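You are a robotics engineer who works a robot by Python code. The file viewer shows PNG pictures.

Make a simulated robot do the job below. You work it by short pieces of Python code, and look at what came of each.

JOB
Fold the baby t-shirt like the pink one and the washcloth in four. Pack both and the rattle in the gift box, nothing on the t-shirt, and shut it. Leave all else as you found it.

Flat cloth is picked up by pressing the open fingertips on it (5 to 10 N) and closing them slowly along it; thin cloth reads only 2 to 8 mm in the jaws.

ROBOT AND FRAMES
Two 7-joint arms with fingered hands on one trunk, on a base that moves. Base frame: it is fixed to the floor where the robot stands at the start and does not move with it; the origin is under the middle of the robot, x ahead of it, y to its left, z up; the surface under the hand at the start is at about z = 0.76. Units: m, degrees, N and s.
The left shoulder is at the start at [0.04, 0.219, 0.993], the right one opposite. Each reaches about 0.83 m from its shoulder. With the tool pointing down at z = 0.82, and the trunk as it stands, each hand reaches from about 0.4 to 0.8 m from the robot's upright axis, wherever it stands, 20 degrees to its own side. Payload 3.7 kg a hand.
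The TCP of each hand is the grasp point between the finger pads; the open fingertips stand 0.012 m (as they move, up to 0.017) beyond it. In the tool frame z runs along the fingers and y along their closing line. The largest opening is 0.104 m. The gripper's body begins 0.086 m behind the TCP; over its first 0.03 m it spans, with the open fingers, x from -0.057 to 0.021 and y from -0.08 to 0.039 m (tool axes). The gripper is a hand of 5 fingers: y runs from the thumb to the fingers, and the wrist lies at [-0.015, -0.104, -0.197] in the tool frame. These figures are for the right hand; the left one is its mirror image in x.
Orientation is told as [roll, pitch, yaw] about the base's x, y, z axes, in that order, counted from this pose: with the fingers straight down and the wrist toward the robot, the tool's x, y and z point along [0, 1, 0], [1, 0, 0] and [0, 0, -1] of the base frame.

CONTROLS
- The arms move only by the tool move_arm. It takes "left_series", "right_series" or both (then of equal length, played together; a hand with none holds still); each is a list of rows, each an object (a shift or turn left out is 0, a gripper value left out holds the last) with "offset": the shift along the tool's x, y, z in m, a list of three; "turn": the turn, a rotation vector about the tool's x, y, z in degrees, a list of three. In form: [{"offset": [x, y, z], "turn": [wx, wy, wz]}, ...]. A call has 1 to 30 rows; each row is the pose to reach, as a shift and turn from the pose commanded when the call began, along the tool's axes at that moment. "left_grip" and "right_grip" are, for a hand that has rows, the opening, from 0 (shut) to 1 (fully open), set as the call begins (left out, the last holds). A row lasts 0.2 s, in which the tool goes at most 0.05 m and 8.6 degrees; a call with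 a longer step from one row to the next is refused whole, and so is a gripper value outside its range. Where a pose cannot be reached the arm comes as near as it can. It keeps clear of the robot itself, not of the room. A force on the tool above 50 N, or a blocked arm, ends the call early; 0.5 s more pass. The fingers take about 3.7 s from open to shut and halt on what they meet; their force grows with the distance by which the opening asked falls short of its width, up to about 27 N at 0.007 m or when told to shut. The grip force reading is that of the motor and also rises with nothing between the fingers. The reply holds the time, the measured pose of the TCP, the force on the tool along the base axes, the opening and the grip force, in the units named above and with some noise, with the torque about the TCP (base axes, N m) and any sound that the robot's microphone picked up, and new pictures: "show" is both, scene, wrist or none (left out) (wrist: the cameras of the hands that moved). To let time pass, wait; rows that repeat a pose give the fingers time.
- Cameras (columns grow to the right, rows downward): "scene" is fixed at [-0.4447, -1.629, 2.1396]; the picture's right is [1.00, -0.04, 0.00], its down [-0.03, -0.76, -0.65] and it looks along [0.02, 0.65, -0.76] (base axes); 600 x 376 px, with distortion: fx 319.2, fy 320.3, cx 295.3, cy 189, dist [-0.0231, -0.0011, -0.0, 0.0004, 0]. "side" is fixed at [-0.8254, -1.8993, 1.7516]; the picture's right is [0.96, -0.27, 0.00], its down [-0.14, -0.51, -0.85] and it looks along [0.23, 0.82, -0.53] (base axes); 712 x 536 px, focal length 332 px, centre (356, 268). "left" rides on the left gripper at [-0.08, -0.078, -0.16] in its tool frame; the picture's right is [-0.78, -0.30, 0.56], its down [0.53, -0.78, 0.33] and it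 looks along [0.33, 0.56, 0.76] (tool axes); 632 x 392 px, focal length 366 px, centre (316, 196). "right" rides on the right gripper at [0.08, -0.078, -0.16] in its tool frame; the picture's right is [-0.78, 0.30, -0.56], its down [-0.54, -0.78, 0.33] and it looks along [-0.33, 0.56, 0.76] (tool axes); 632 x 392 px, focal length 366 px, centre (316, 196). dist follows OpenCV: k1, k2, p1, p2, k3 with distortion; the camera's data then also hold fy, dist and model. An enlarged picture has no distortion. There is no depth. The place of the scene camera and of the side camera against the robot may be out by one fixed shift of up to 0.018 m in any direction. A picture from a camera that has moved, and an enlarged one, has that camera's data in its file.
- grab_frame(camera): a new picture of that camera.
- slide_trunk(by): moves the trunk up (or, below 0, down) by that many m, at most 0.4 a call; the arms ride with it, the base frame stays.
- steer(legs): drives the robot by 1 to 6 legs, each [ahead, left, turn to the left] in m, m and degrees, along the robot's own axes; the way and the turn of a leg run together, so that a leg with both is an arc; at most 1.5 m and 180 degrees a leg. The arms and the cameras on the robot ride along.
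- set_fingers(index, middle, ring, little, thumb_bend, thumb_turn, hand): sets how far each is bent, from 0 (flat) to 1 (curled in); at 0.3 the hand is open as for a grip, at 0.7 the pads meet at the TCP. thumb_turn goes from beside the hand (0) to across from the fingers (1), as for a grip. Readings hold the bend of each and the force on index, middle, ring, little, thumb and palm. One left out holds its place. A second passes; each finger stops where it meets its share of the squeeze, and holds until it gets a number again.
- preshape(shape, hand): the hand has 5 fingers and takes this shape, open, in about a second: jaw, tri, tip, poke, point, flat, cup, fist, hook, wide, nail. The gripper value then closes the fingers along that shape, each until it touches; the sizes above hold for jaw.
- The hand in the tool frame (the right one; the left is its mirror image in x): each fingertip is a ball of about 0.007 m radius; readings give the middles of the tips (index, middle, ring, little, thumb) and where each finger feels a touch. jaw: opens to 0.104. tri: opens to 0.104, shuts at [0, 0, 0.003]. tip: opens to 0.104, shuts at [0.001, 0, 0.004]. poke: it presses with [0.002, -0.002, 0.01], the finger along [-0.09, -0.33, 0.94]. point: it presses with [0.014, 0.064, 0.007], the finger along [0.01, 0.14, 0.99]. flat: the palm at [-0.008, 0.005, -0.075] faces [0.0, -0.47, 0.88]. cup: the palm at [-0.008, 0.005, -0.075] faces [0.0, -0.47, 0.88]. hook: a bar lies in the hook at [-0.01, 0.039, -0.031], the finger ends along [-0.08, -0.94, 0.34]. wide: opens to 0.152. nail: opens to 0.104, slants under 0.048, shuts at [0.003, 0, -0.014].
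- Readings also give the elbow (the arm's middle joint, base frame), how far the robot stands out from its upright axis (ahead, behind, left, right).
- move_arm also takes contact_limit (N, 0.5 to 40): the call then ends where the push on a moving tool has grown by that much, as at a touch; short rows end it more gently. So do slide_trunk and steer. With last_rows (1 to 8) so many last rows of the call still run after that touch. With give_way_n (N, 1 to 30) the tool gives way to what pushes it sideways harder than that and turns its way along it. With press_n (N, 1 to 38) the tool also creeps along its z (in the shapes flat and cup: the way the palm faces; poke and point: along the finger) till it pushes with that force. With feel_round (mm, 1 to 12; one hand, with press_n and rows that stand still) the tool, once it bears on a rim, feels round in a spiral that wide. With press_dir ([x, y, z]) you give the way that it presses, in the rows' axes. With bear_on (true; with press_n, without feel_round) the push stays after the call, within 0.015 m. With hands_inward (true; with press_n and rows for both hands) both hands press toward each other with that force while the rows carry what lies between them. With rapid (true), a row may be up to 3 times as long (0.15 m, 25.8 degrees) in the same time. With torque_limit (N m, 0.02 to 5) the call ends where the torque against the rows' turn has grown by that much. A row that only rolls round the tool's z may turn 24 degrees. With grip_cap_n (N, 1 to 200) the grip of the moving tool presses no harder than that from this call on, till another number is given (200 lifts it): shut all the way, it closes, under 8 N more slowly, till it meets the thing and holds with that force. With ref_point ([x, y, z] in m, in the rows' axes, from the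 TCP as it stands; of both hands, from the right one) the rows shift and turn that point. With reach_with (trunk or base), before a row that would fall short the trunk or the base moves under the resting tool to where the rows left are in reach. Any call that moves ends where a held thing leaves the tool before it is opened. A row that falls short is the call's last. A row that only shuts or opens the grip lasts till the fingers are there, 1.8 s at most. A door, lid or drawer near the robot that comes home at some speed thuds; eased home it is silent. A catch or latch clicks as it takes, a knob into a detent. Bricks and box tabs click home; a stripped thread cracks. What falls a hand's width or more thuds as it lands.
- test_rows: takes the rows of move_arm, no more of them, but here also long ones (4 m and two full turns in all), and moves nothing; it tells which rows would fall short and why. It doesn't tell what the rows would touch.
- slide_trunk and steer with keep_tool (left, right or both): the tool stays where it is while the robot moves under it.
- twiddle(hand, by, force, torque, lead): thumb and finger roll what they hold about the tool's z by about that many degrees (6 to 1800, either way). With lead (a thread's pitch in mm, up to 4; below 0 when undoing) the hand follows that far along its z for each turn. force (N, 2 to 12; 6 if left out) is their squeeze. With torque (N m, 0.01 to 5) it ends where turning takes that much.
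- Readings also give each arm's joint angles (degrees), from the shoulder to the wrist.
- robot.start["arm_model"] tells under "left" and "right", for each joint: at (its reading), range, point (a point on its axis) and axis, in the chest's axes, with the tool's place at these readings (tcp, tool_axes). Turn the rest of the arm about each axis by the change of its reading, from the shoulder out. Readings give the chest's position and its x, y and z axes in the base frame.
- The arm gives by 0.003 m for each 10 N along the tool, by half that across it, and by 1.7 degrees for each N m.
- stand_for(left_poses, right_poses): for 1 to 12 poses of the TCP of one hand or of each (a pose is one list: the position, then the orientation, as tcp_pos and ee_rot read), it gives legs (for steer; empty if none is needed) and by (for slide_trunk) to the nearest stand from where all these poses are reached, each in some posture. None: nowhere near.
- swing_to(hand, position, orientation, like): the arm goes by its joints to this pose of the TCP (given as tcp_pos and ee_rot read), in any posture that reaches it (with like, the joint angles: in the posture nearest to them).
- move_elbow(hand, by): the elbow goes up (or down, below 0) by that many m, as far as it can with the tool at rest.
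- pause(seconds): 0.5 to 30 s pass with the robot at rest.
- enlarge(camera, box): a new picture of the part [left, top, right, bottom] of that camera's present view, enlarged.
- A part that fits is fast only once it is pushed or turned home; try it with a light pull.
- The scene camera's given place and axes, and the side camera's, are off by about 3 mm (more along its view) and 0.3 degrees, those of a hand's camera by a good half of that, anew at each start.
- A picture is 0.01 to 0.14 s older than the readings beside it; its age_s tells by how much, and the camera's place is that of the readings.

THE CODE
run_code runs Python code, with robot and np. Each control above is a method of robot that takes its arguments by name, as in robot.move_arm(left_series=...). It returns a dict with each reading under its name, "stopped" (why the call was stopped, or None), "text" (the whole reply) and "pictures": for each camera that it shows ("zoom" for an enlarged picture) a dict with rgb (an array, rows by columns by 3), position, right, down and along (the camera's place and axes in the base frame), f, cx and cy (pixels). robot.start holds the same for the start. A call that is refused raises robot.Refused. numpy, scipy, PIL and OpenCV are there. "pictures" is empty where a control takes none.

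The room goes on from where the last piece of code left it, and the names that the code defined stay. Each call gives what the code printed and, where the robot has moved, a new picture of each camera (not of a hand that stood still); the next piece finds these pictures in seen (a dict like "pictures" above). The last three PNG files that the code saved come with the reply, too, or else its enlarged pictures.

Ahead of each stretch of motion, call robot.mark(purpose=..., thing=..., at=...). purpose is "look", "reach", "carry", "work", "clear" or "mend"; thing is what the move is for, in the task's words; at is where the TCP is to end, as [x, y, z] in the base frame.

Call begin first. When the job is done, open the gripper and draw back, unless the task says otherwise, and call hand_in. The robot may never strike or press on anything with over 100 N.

Request:
begin()

```text
The code runs in /workdir/runs/start0.
time_s: 0.0
left_tcp_pos: [0.4486, -0.0776, 0.9458]
left_ee_rot: [0.2, 0.1, 0.0]
left_ft_force: [0.0, 0.1, 0.8]
left_moment: [-0.01, 0.02, 0.02]
left_opening: 0.1038
left_finger_force: 0.1
left_shape: jaw
left_bend: [0.3, 0.3, 0.3, 0.3, 0.3, 0.97]
left_finger forces: [0.1, 0.0, 0.0, 0.1, 0.1, 0.0]
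left_fingertips: [[-0.0068, 0.0585, 0.0026], [0.011, 0.0596, 0.0038], [0.0279, 0.0593, 0.0003], [0.0431, 0.0576, -0.0186], [0.0012, -0.0591, 0.0017]]
left_joint angles: [91.9, 0.3, -63.0, 95.9, 53.8, -115.2, 78.7]
left_elbow: [0.3586, 0.2042, 1.0112]
right_tcp_pos: [0.3314, -0.4661, 0.9527]
right_ee_rot: [0.1, 0.1, 0.0]
right_ft_force: [-0.9, 0.6, 0.0]
right_moment: [0.01, 0.0, 0.02]
right_opening: 0.1037
right_finger_force: 0.1
right_shape: jaw
right_bend: [0.3, 0.3, 0.3, 0.3, 0.3, 0.97]
right_finger forces: [0.1, 0.1, 0.0, 0.0, 0.0, 0.0]
right_fingertips: [[0.0065, 0.0581, 0.0033], [-0.0117, 0.0589, 0.0042], [-0.0275, 0.0587, 0.0002], [-0.0432, 0.0574, -0.0187], [0.0002, -0.0593, 0.0018]]
right_joint angles: [17.4, 68.1, 39.3, 116.2, 78.1, -114.8, 12.5]
right_elbow: [0.0883, -0.5165, 0.8969]
trunk travel left (down, up): [-0.23, 0.242]
robot x, y, heading: [-0.0034, 0.0026, -0.0]
stands out: [0.525, 0.426, 0.28, 0.586]
chest position: [0.0017, -0.0017, 0.9922]
chest axes: [[1.0, 0.0, -0.0007], [0.0, 1.0, 0.0025], [0.0007, -0.0025, 1.0]]
at 0 s; pictures: scene, right, left, side
```

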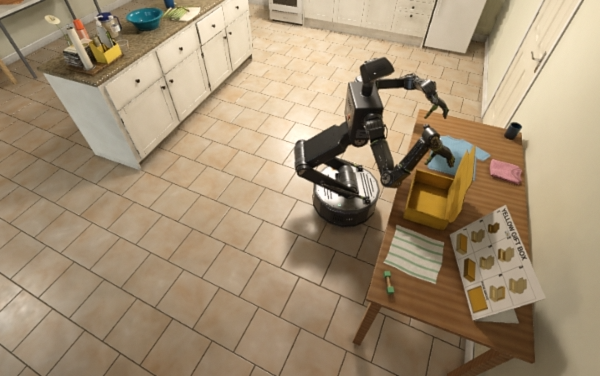

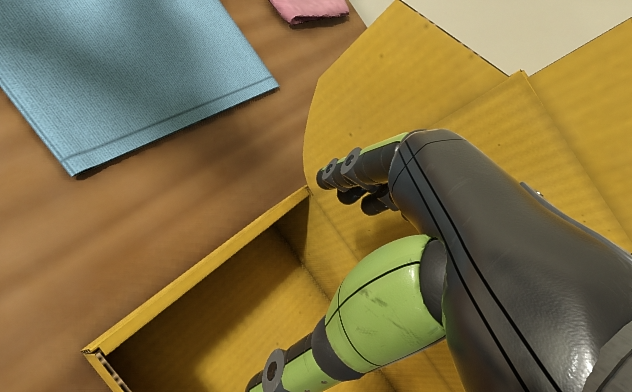

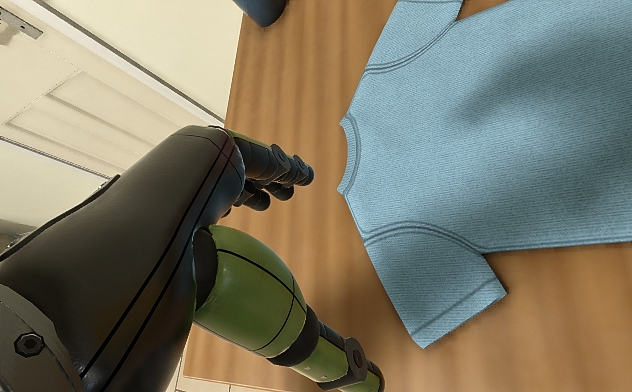

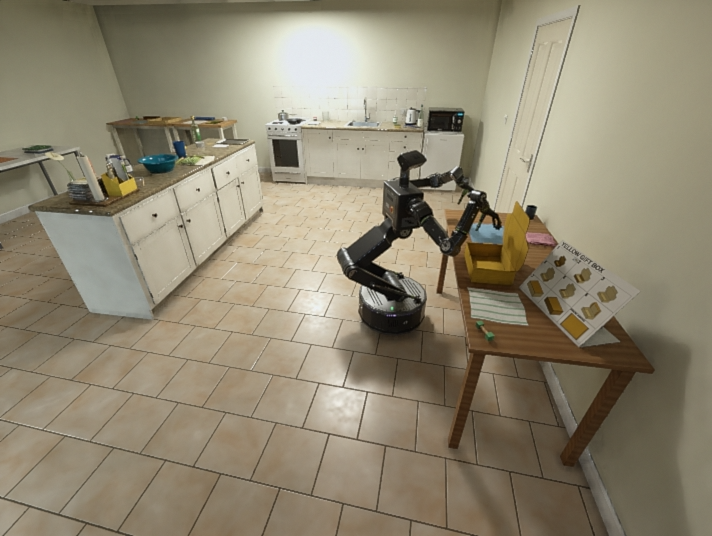

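```python
from PIL import Image
import os
print(robot.start.keys())
print(robot.start['arm_model'])
def save(p,name,s=1):
    im=Image.fromarray(p['rgb'])
    if s!=1: im=im.resize((int(im.width*s),int(im.height*s)),Image.LANCZOS)
    im.save(name)
r=robot.enlarge(camera='scene',box=[440,190,560,330]); Z1=r['pictures']['zoom']; print({k:v for k,v in Z1.items() if k!='rgb'},Z1['rgb'].shape); save(Z1,'a.png')
r=robot.enlarge(camera='scene',box=[400,110,540,230]); Z2=r['pictures']['zoom']; save(Z2,'b.png')
r=robot.enlarge(camera='side',box=[510,230,650,350]); Z3=r['pictures']['zoom']; save(Z3,'c.png')
print(r['text'])
```

```text
dict_keys(['stopped', 'text', 'time_s', 'left_tcp_pos', 'left_ee_rot', 'left_ft_force', 'left_moment', 'left_opening', 'left_finger_force', 'left_shape', 'left_bend', 'left_finger forces', 'left_fingertips', 'left_joint angles', 'left_elbow', 'right_tcp_pos', 'right_ee_rot', 'right_ft_force', 'right_moment', 'right_opening', 'right_finger_force', 'right_shape', 'right_bend', 'right_finger forces', 'right_fingertips', 'right_joint angles', 'right_elbow', 'trunk travel left (down, up)', 'robot x, y, heading', 'stands out', 'chest position', 'chest axes', 'pictures', 'arm_model'])
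{'left': {'at': [91.91, 0.25, -63.0, 95.91, 53.85, -115.19, 78.67], 'range': [[-66.0, 170.0], [-23.0, 147.0], [-147.0, 147.0], [2.0, 144.0], [-164.0, 164.0], [-115.0, 115.0], [-172.0, 172.0]], 'point': [[0.0393, 0.1531, 0.0002], [0.0393, 0.2216, 0.0001], [0.1344, 0.222, 0.0033], [0.3561, 0.2052, 0.02], [0.3652, 0.1205, 0.0638], [0.3424, -0.0558, 0.1534], [0.3756, -0.056, 0.1095]], 'axis': [[0.0, -1.0, 0.0025], [-0.0341, 0.0025, 0.9994], [-0.9994, -0.0045, -0.0341], [0.0324, -0.4562, -0.8893], [0.1144, 0.8856, -0.4502], [-0.7826, -0.1988, -0.5899], [-0.6024, 0.003, 0.7982]], 'slides': [False, False, False, False, False, False, False], 'tcp': [0.447, -0.0716, -0.0437], 'tool_axes': [[-0.0001, 1.0, -0.0039], [1.0, 0.0001, 0.0008], [0.0008, -0.0039, -1.0]]}, 'right': {'at': [17.39, 68.07, 39.32, 116.2, 78.12, -114.8, 12.46], 'range': [[-66.0, 170.0], [-23.0, 147.0], [-147.0, 147.0], [2.0, 144.0], [-164.0, 164.0], [-115.0, 115.0], [-172.0, 172.0]], 'point': [[0.0393, -0.1482, 0.001], [0.0393, -0.2167, 0.0012], [0.0499, -0.3051, -0.0325], [0.086, -0.5159, -0.0953], [0.1356, -0.516, -0.0133], [0.2261, -0.4763, 0.1595], [0.2593, -0.4764, 0.1156]], 'axis': [[0.0, -1.0, 0.0025], [-0.9541, -0.0007, -0.2996], [0.1119, -0.9285, -0.354], [-0.8196, -0.2877, 0.4955], [0.4548, 0.1994, 0.868], [0.1723, -0.9759, 0.1339], [0.6024, -0.0031, -0.7982]], 'slides': [False, False, False, False, False, False, False], 'tcp': [0.3307, -0.462, -0.0377], 'tool_axes': [[-0.0001, 1.0, -0.004], [1.0, 0.0001, 0.0008], [0.0008, -0.004, -1.0]]}}
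{'position': array([-0.4447, -1.629 ,  2.1396]), 'right': array([ 0.9994, -0.0359,  0.    ]), 'down': array([-0.0274, -0.7616, -0.6475]), 'along': array([ 0.0233,  0.647 , -0.7621]), 'f': 842.9, 'cx': -234.0, 'cy': -2.7, 'age_s': 0.131} (377, 600, 3)
4.47 times; it has an f, cx and cy of its own
at 0 s; pictures: a.png, b.png, c.png
```

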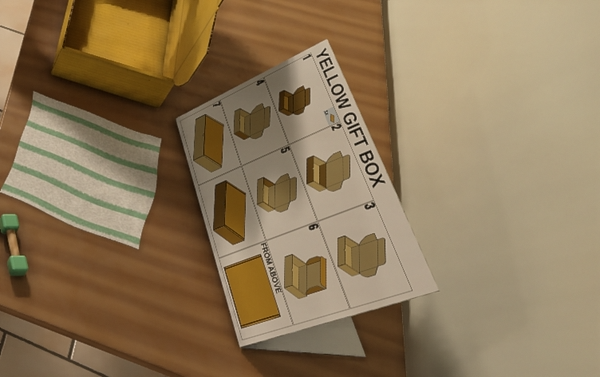

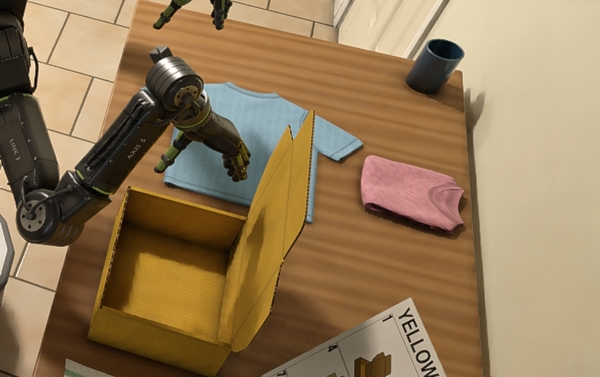

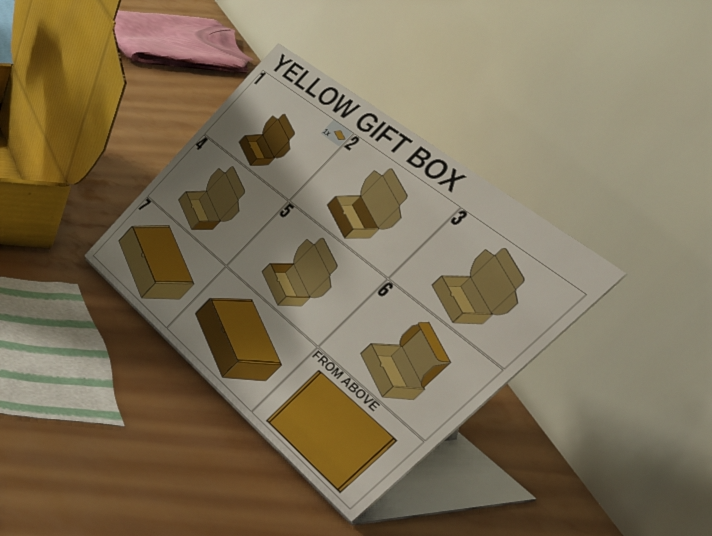

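```python
def zoom(cam,box,name=None,s=1):
    r=robot.enlarge(camera=cam,box=box); p=r['pictures']['zoom']
    if name: save(p,name,s)
    return p
Zp=zoom('scene',[475,150,535,190],'a.png',2)
Zs=zoom('side',[525,275,615,343],'b.png',2)
Zs2=zoom('side',[540,240,630,308],'c.png',2)
```

```text
at 0 s; pictures: a.png, b.png, c.png
```

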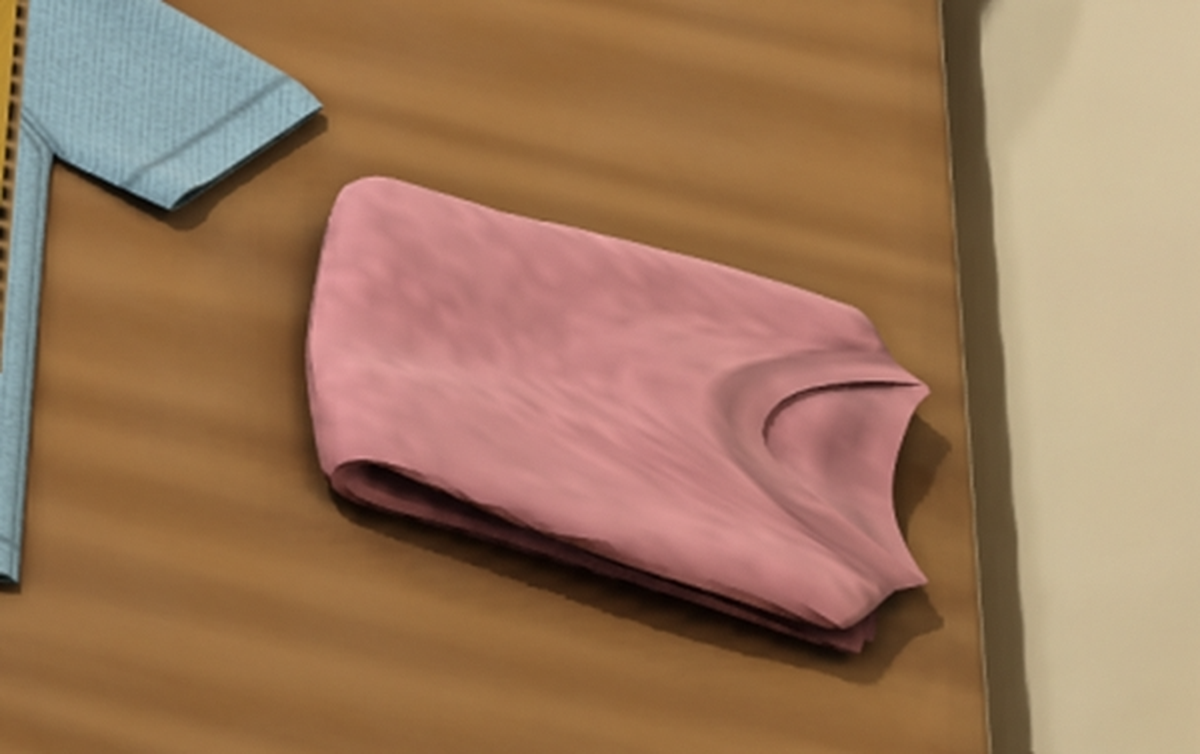

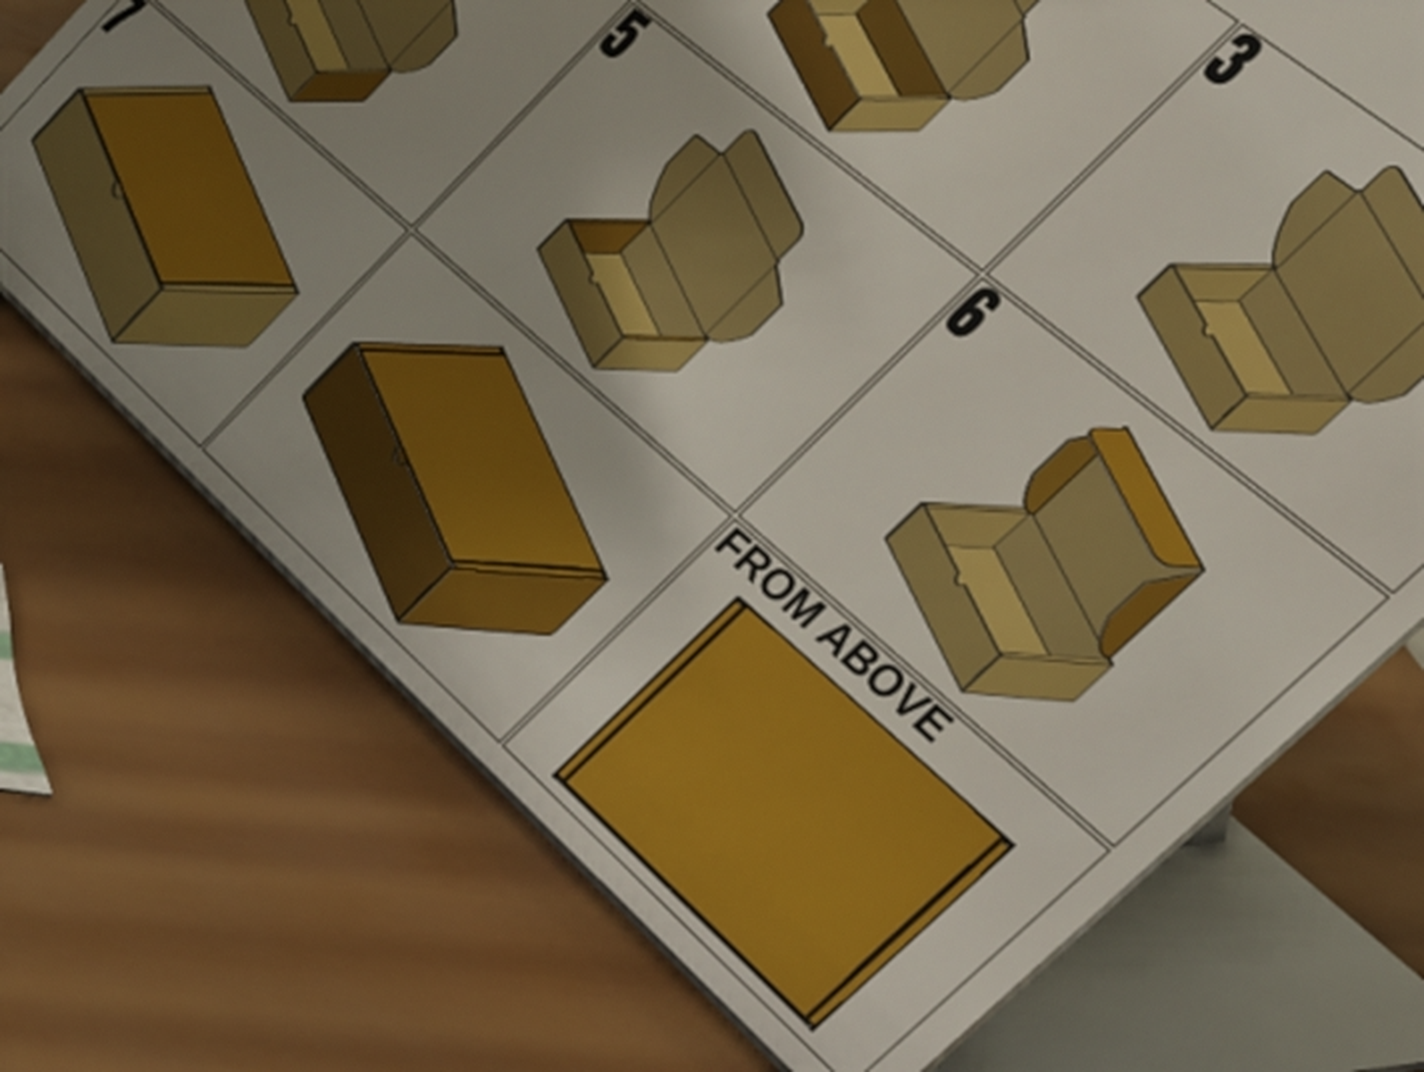

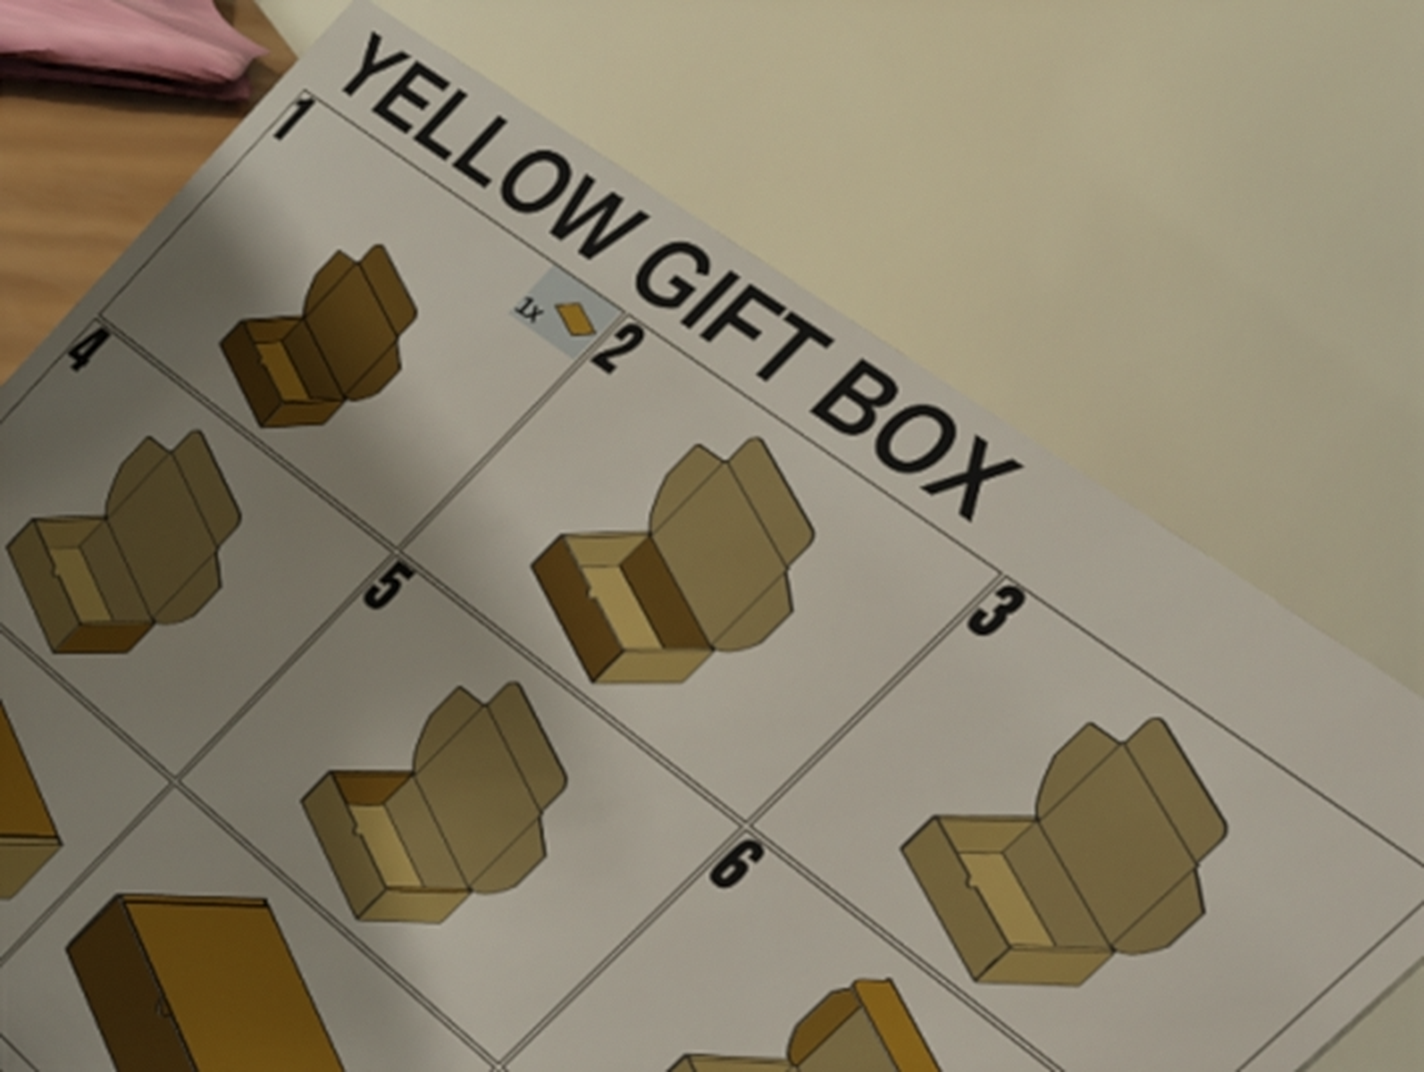

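```python
Zb=zoom('scene',[385,140,505,235],'a.png',2)
Zb2=zoom('side',[450,195,560,290],'b.png',2)
Zp2=zoom('side',[515,222,565,256],'c.png',2)
```

```text
at 0 s; pictures: a.png, b.png, c.png
```

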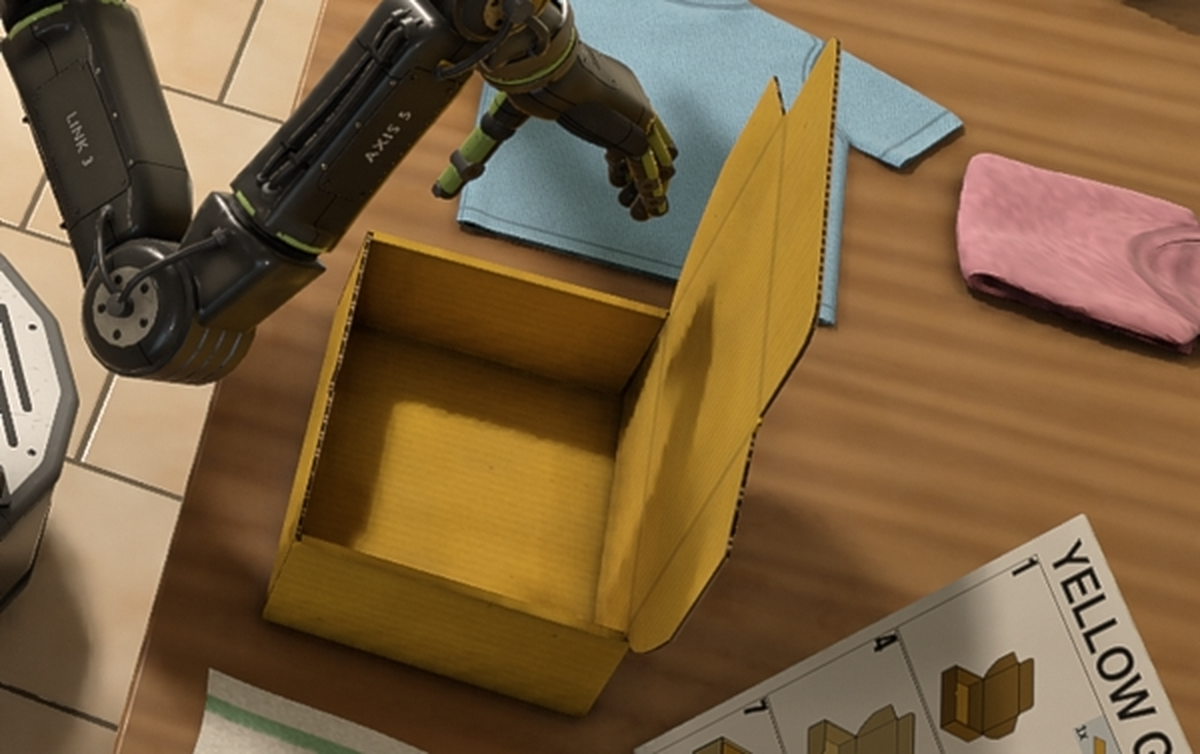

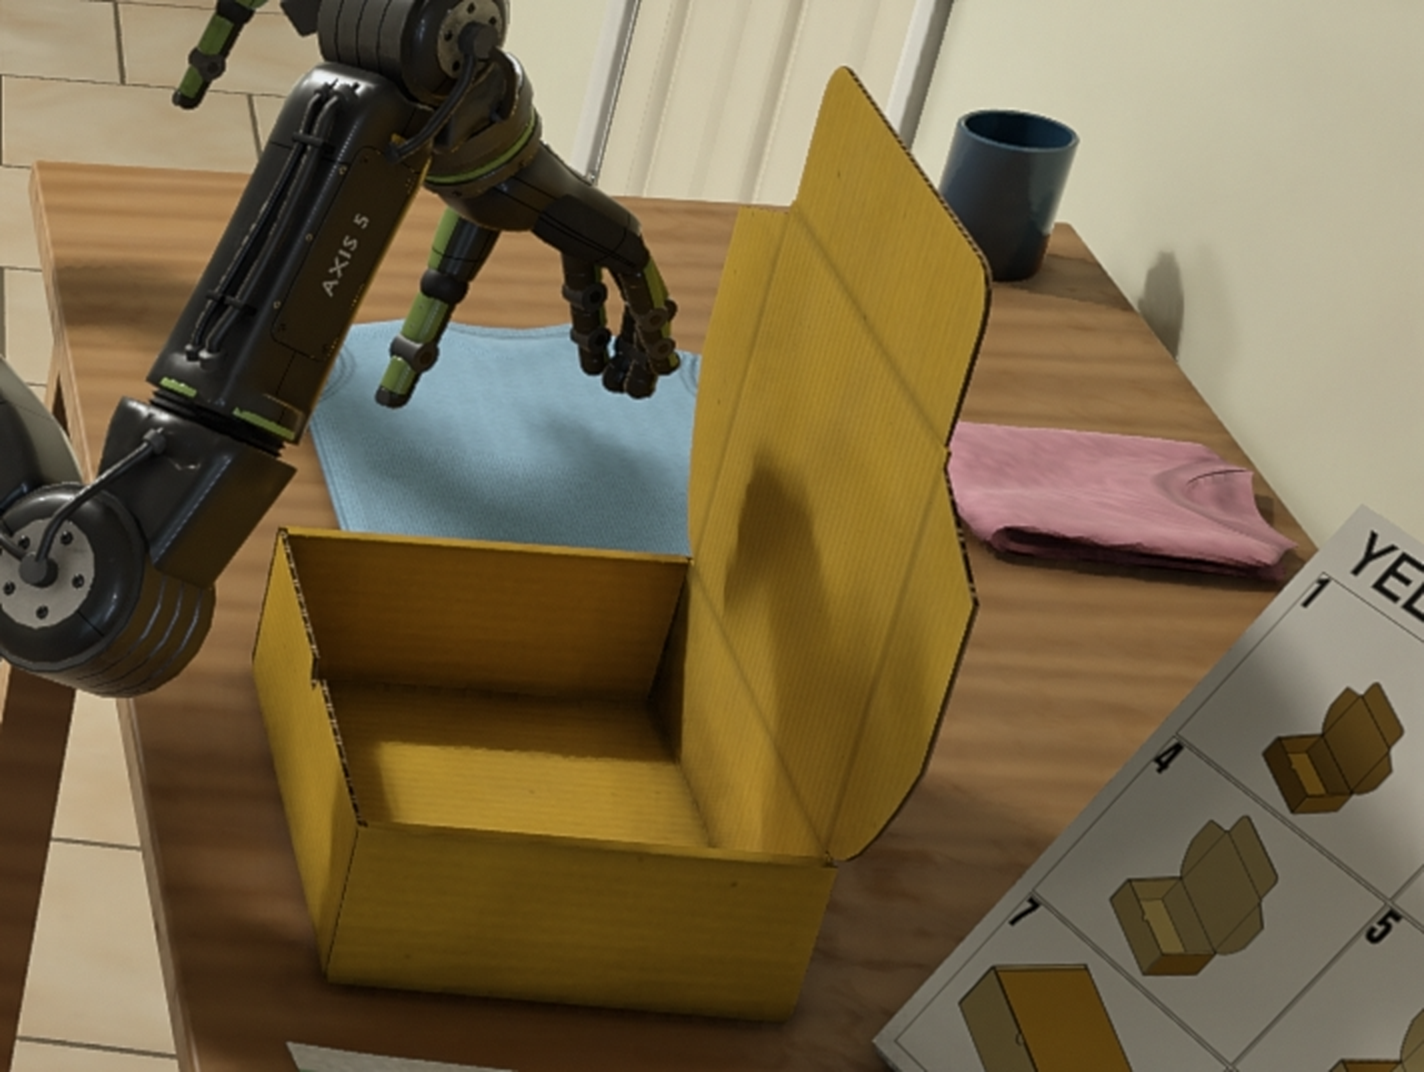

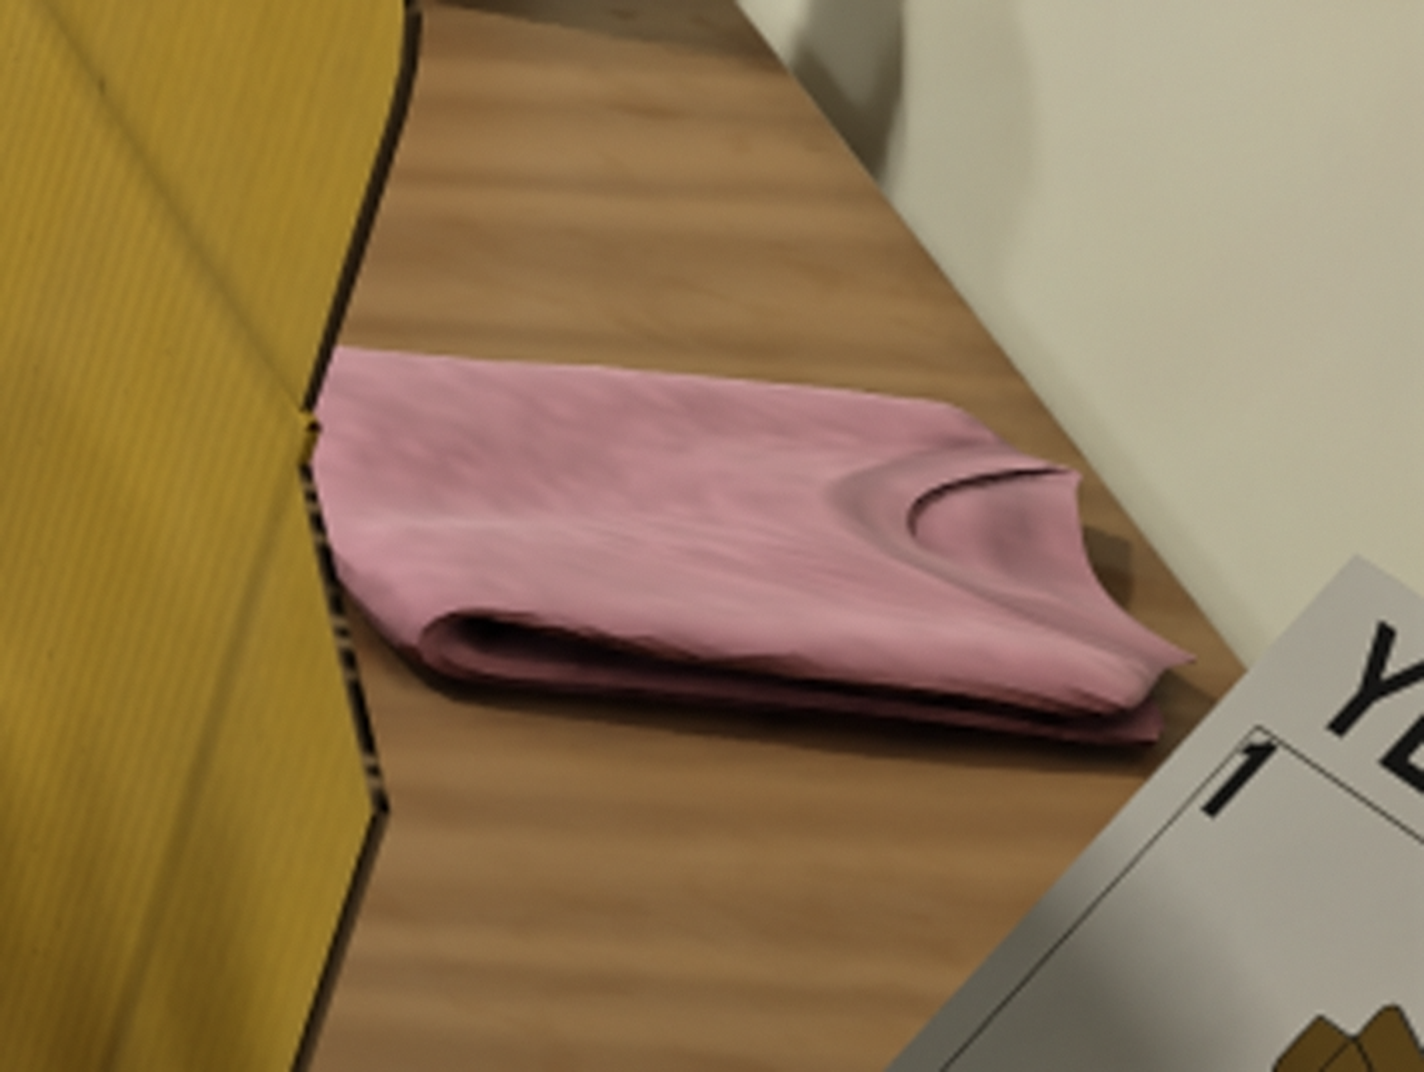

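```python
import cv2
from scipy.spatial.transform import Rotation as Rot
np.set_printoptions(precision=4,suppress=True,linewidth=150)
def ray(p,u,v):
    d=np.array(p['along'])+np.array(p['right'])*(u-p['cx'])/p['f']+np.array(p['down'])*(v-p['cy'])/p['f']
    return np.array(p['position'],float),d/np.linalg.norm(d)
def onz(p,u,v,z=0.76):
    o,d=ray(p,u,v); return o+d*(z-o[2])/d[2]
def proj(p,X):
    X=np.asarray(X,float)-np.array(p['position'])
    z=X@np.array(p['along'])
    return np.stack([p['cx']+p['f']*(X@np.array(p['right']))/z,p['cy']+p['f']*(X@np.array(p['down']))/z],-1)
def tri(*obs):
    A=np.zeros((3,3));b=np.zeros(3);rs=[]
    for p,u,v in obs:
        o,d=ray(p,u,v);M=np.eye(3)-np.outer(d,d);A+=M;b+=M@o;rs.append((o,M))
    X=np.linalg.solve(A,b)
    return X,[round(float(np.linalg.norm(M@(X-o))),4) for o,M in rs]
def top(p,x0,x1,y0,y1,z=0.76,res=0.001,name=None,grid=0.05):
    # picture: up = +x, left = +y
    xs=np.arange(x1,x0,-res);ys=np.arange(y1,y0,-res)
    X,Y=np.meshgrid(xs,ys,indexing='ij')
    P=np.stack([X,Y,np.full_like(X,z)],-1)
    uv=proj(p,P).astype(np.float32)
    bad=((P-np.array(p['position']))@np.array(p['along']))<0.01
    uv[bad]=-10
    im=cv2.remap(np.ascontiguousarray(p['rgb']),uv[...,0],uv[...,1],cv2.INTER_CUBIC)
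    ov=im.copy()
    for gx in np.arange(np.ceil(x0/grid)*grid,x1,grid):
        r=int(round((x1-gx)/res));cv2.line(ov,(0,r),(im.shape[1],r),(255,255,255),1)
    for gy in np.arange(np.ceil(y0/grid)*grid,y1,grid):
        c=int(round((y1-gy)/res));cv2.line(ov,(c,0),(c,im.shape[0]),(255,255,255),1)
    im=cv2.addWeighted(im,0.75,ov,0.25,0)
    for gx in np.arange(np.ceil(x0/grid)*grid,x1,grid):
        r=int(round((x1-gx)/res));cv2.putText(im,'%.2f'%gx,(2,r-2),0,0.4,(255,255,0),1)
    for gy in np.arange(np.ceil(y0/grid)*grid,y1,grid):
        c=int(round((y1-gy)/res));cv2.putText(im,'%.2f'%gy,(c+2,12),0,0.4,(255,255,0),1)
    if name: Image.fromarray(im).save(name)
    return im
S0=robot.start['pictures']
for k in S0: print(k,{a:b for a,b in S0[k].items() if a!='rgb'})
top(S0['left'],0.2,0.95,-0.55,0.3,name='a.png')
top(S0['right'],0.2,0.95,-0.55,0.3,name='b.png')
Zall=zoom('scene',[360,100,560,330])
top(Z2,0.1,1.0,-0.75,0.3,name='c.png')
```

```text
scene {'position': array([-0.4447, -1.629 ,  2.1396]), 'right': array([ 0.9994, -0.0359,  0.    ]), 'down': array([-0.0274, -0.7616, -0.6475]), 'along': array([ 0.0233,  0.647 , -0.7621]), 'f': 319.2, 'cx': 295.3, 'cy': 189.0, 'fy': 320.3, 'dist': array([-0.0231, -0.0011, -0.    ,  0.0004,  0.    ]), 'model': 'radial', 'age_s': 0.131}
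right {'position': array([ 0.2547, -0.3868,  1.111 ]), 'right': array([ 0.2971, -0.7769,  0.5551]), 'down': array([-0.7761, -0.5351, -0.3336]), 'along': array([ 0.5562, -0.3317, -0.7619]), 'f': 366.3, 'cx': 316.0, 'cy': 196.0, 'age_s': 0.127}
left {'position': array([ 0.3695, -0.1562,  1.1092]), 'right': array([-0.2954, -0.7757, -0.5577]), 'down': array([-0.7774,  0.5345, -0.3316]), 'along': array([ 0.5553,  0.3356, -0.7609]), 'f': 366.3, 'cx': 316.0, 'cy': 196.0, 'age_s': 0.118}
side {'position': array([-0.8254, -1.8993,  1.7516]), 'right': array([ 0.9625, -0.2713,  0.    ]), 'down': array([-0.1438, -0.5103, -0.8479]), 'along': array([ 0.2301,  0.8161, -0.5302]), 'f': 332.0, 'cx': 356.0, 'cy': 268.0, 'age_s': 0.106}
at 0 s; pictures: a.png, b.png, c.png
```

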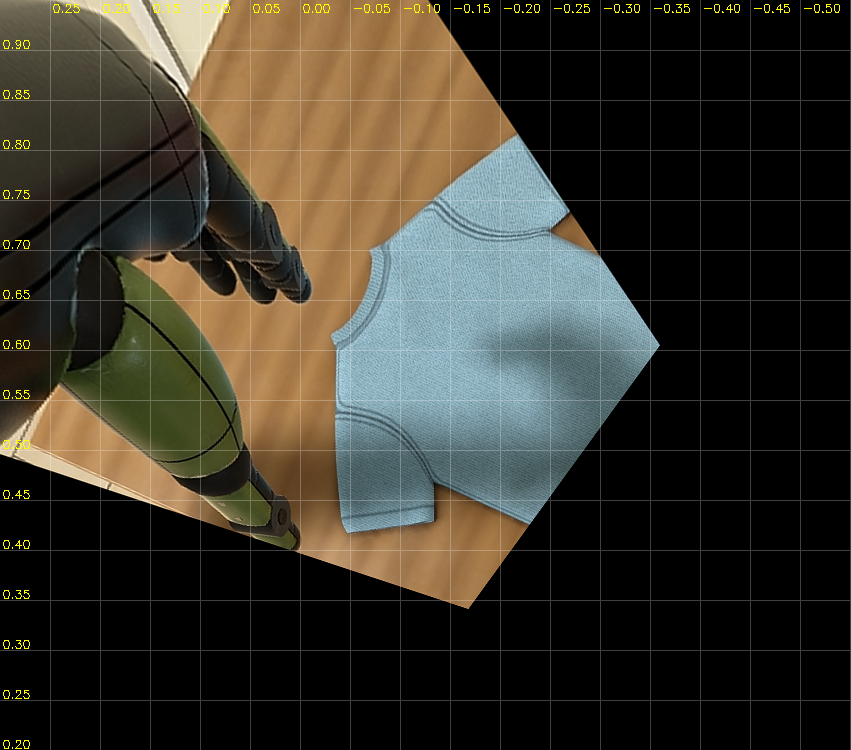

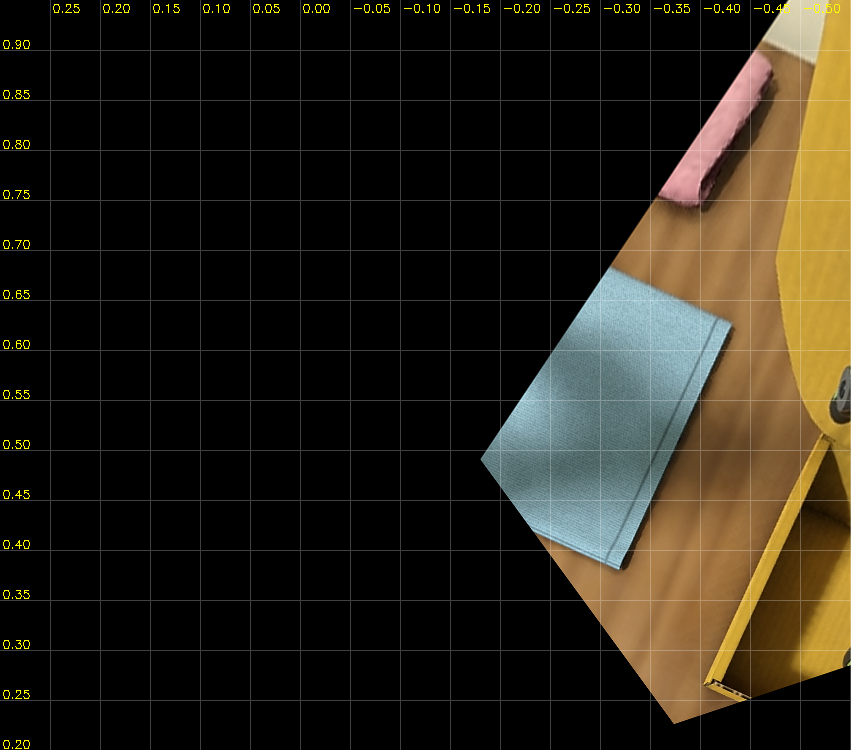

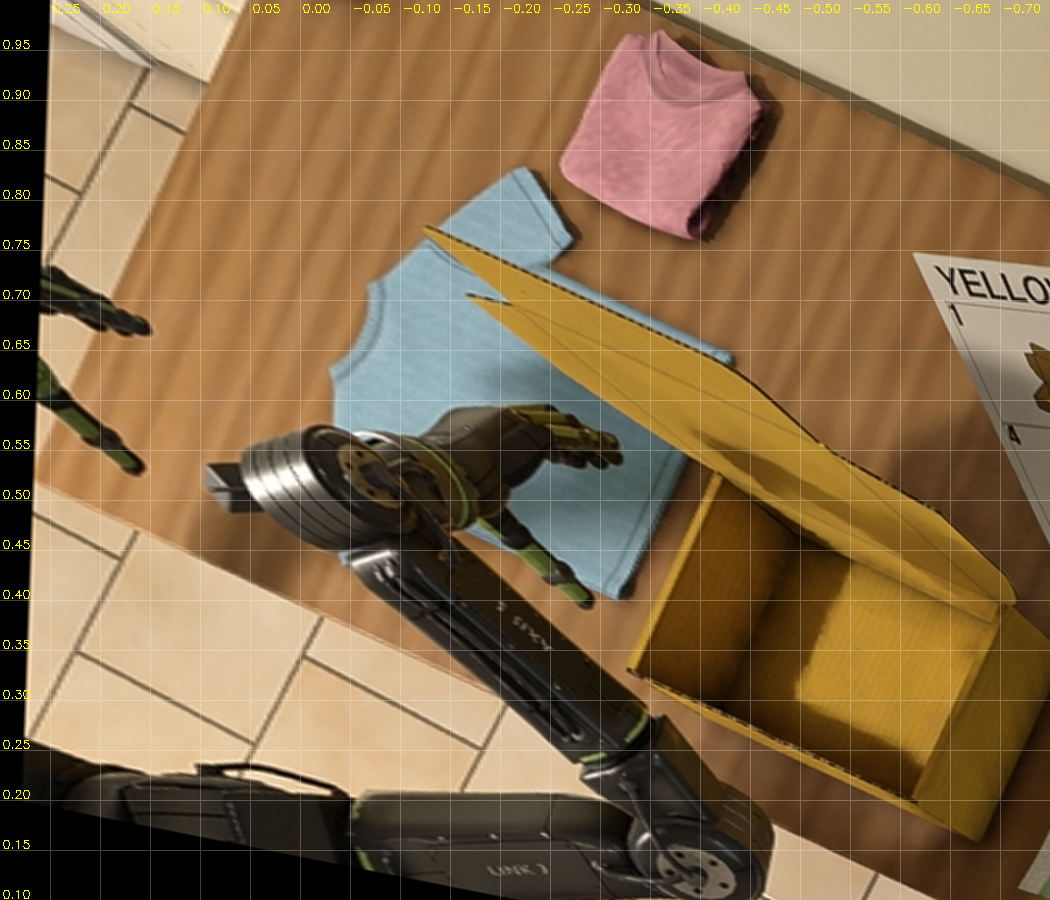

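```python
R0=np.array([[0,1,0],[1,0,0],[0,0,-1]],float).T
def RM(rpy): return Rot.from_euler('xyz',rpy,degrees=True).as_matrix()@R0
def RPY(R): return Rot.from_matrix(R@R0.T).as_euler('xyz',degrees=True)
def tipsW(r,h): return np.array(r[h+'_tcp_pos'])+np.array(r[h+'_fingertips'])@RM(r[h+'_ee_rot']).T
def draw(p,pts,name,s=2,lines=None):
    im=cv2.resize(np.ascontiguousarray(p['rgb']),None,fx=s,fy=s,interpolation=cv2.INTER_CUBIC)
    for X in pts:
        u,v=(proj(p,X)+0.5)*s-0.5
        cv2.circle(im,(int(round(u)),int(round(v))),3,(255,0,0),-1)
    for a,b in (lines or []):
        A=(proj(p,a)+0.5)*s-.5;B=(proj(p,b)+0.5)*s-.5
        cv2.line(im,tuple(int(round(x)) for x in A),tuple(int(round(x)) for x in B),(255,0,0),1)
    Image.fromarray(im).save(name)
tp=np.vstack([tipsW(robot.start,'left'),tipsW(robot.start,'right')])
Zc=zoom('scene',[400,95,510,170]); draw(Zc,tp,'a.png')
Zc2=zoom('side',[445,180,525,240]); draw(Zc2,tp,'b.png')
save(S0['right'],'c.png',2)
print(Zc['f'],Zc2['f'])
```

```text
1583.2 2954.4
at 0 s; pictures: a.png, b.png, c.png
```

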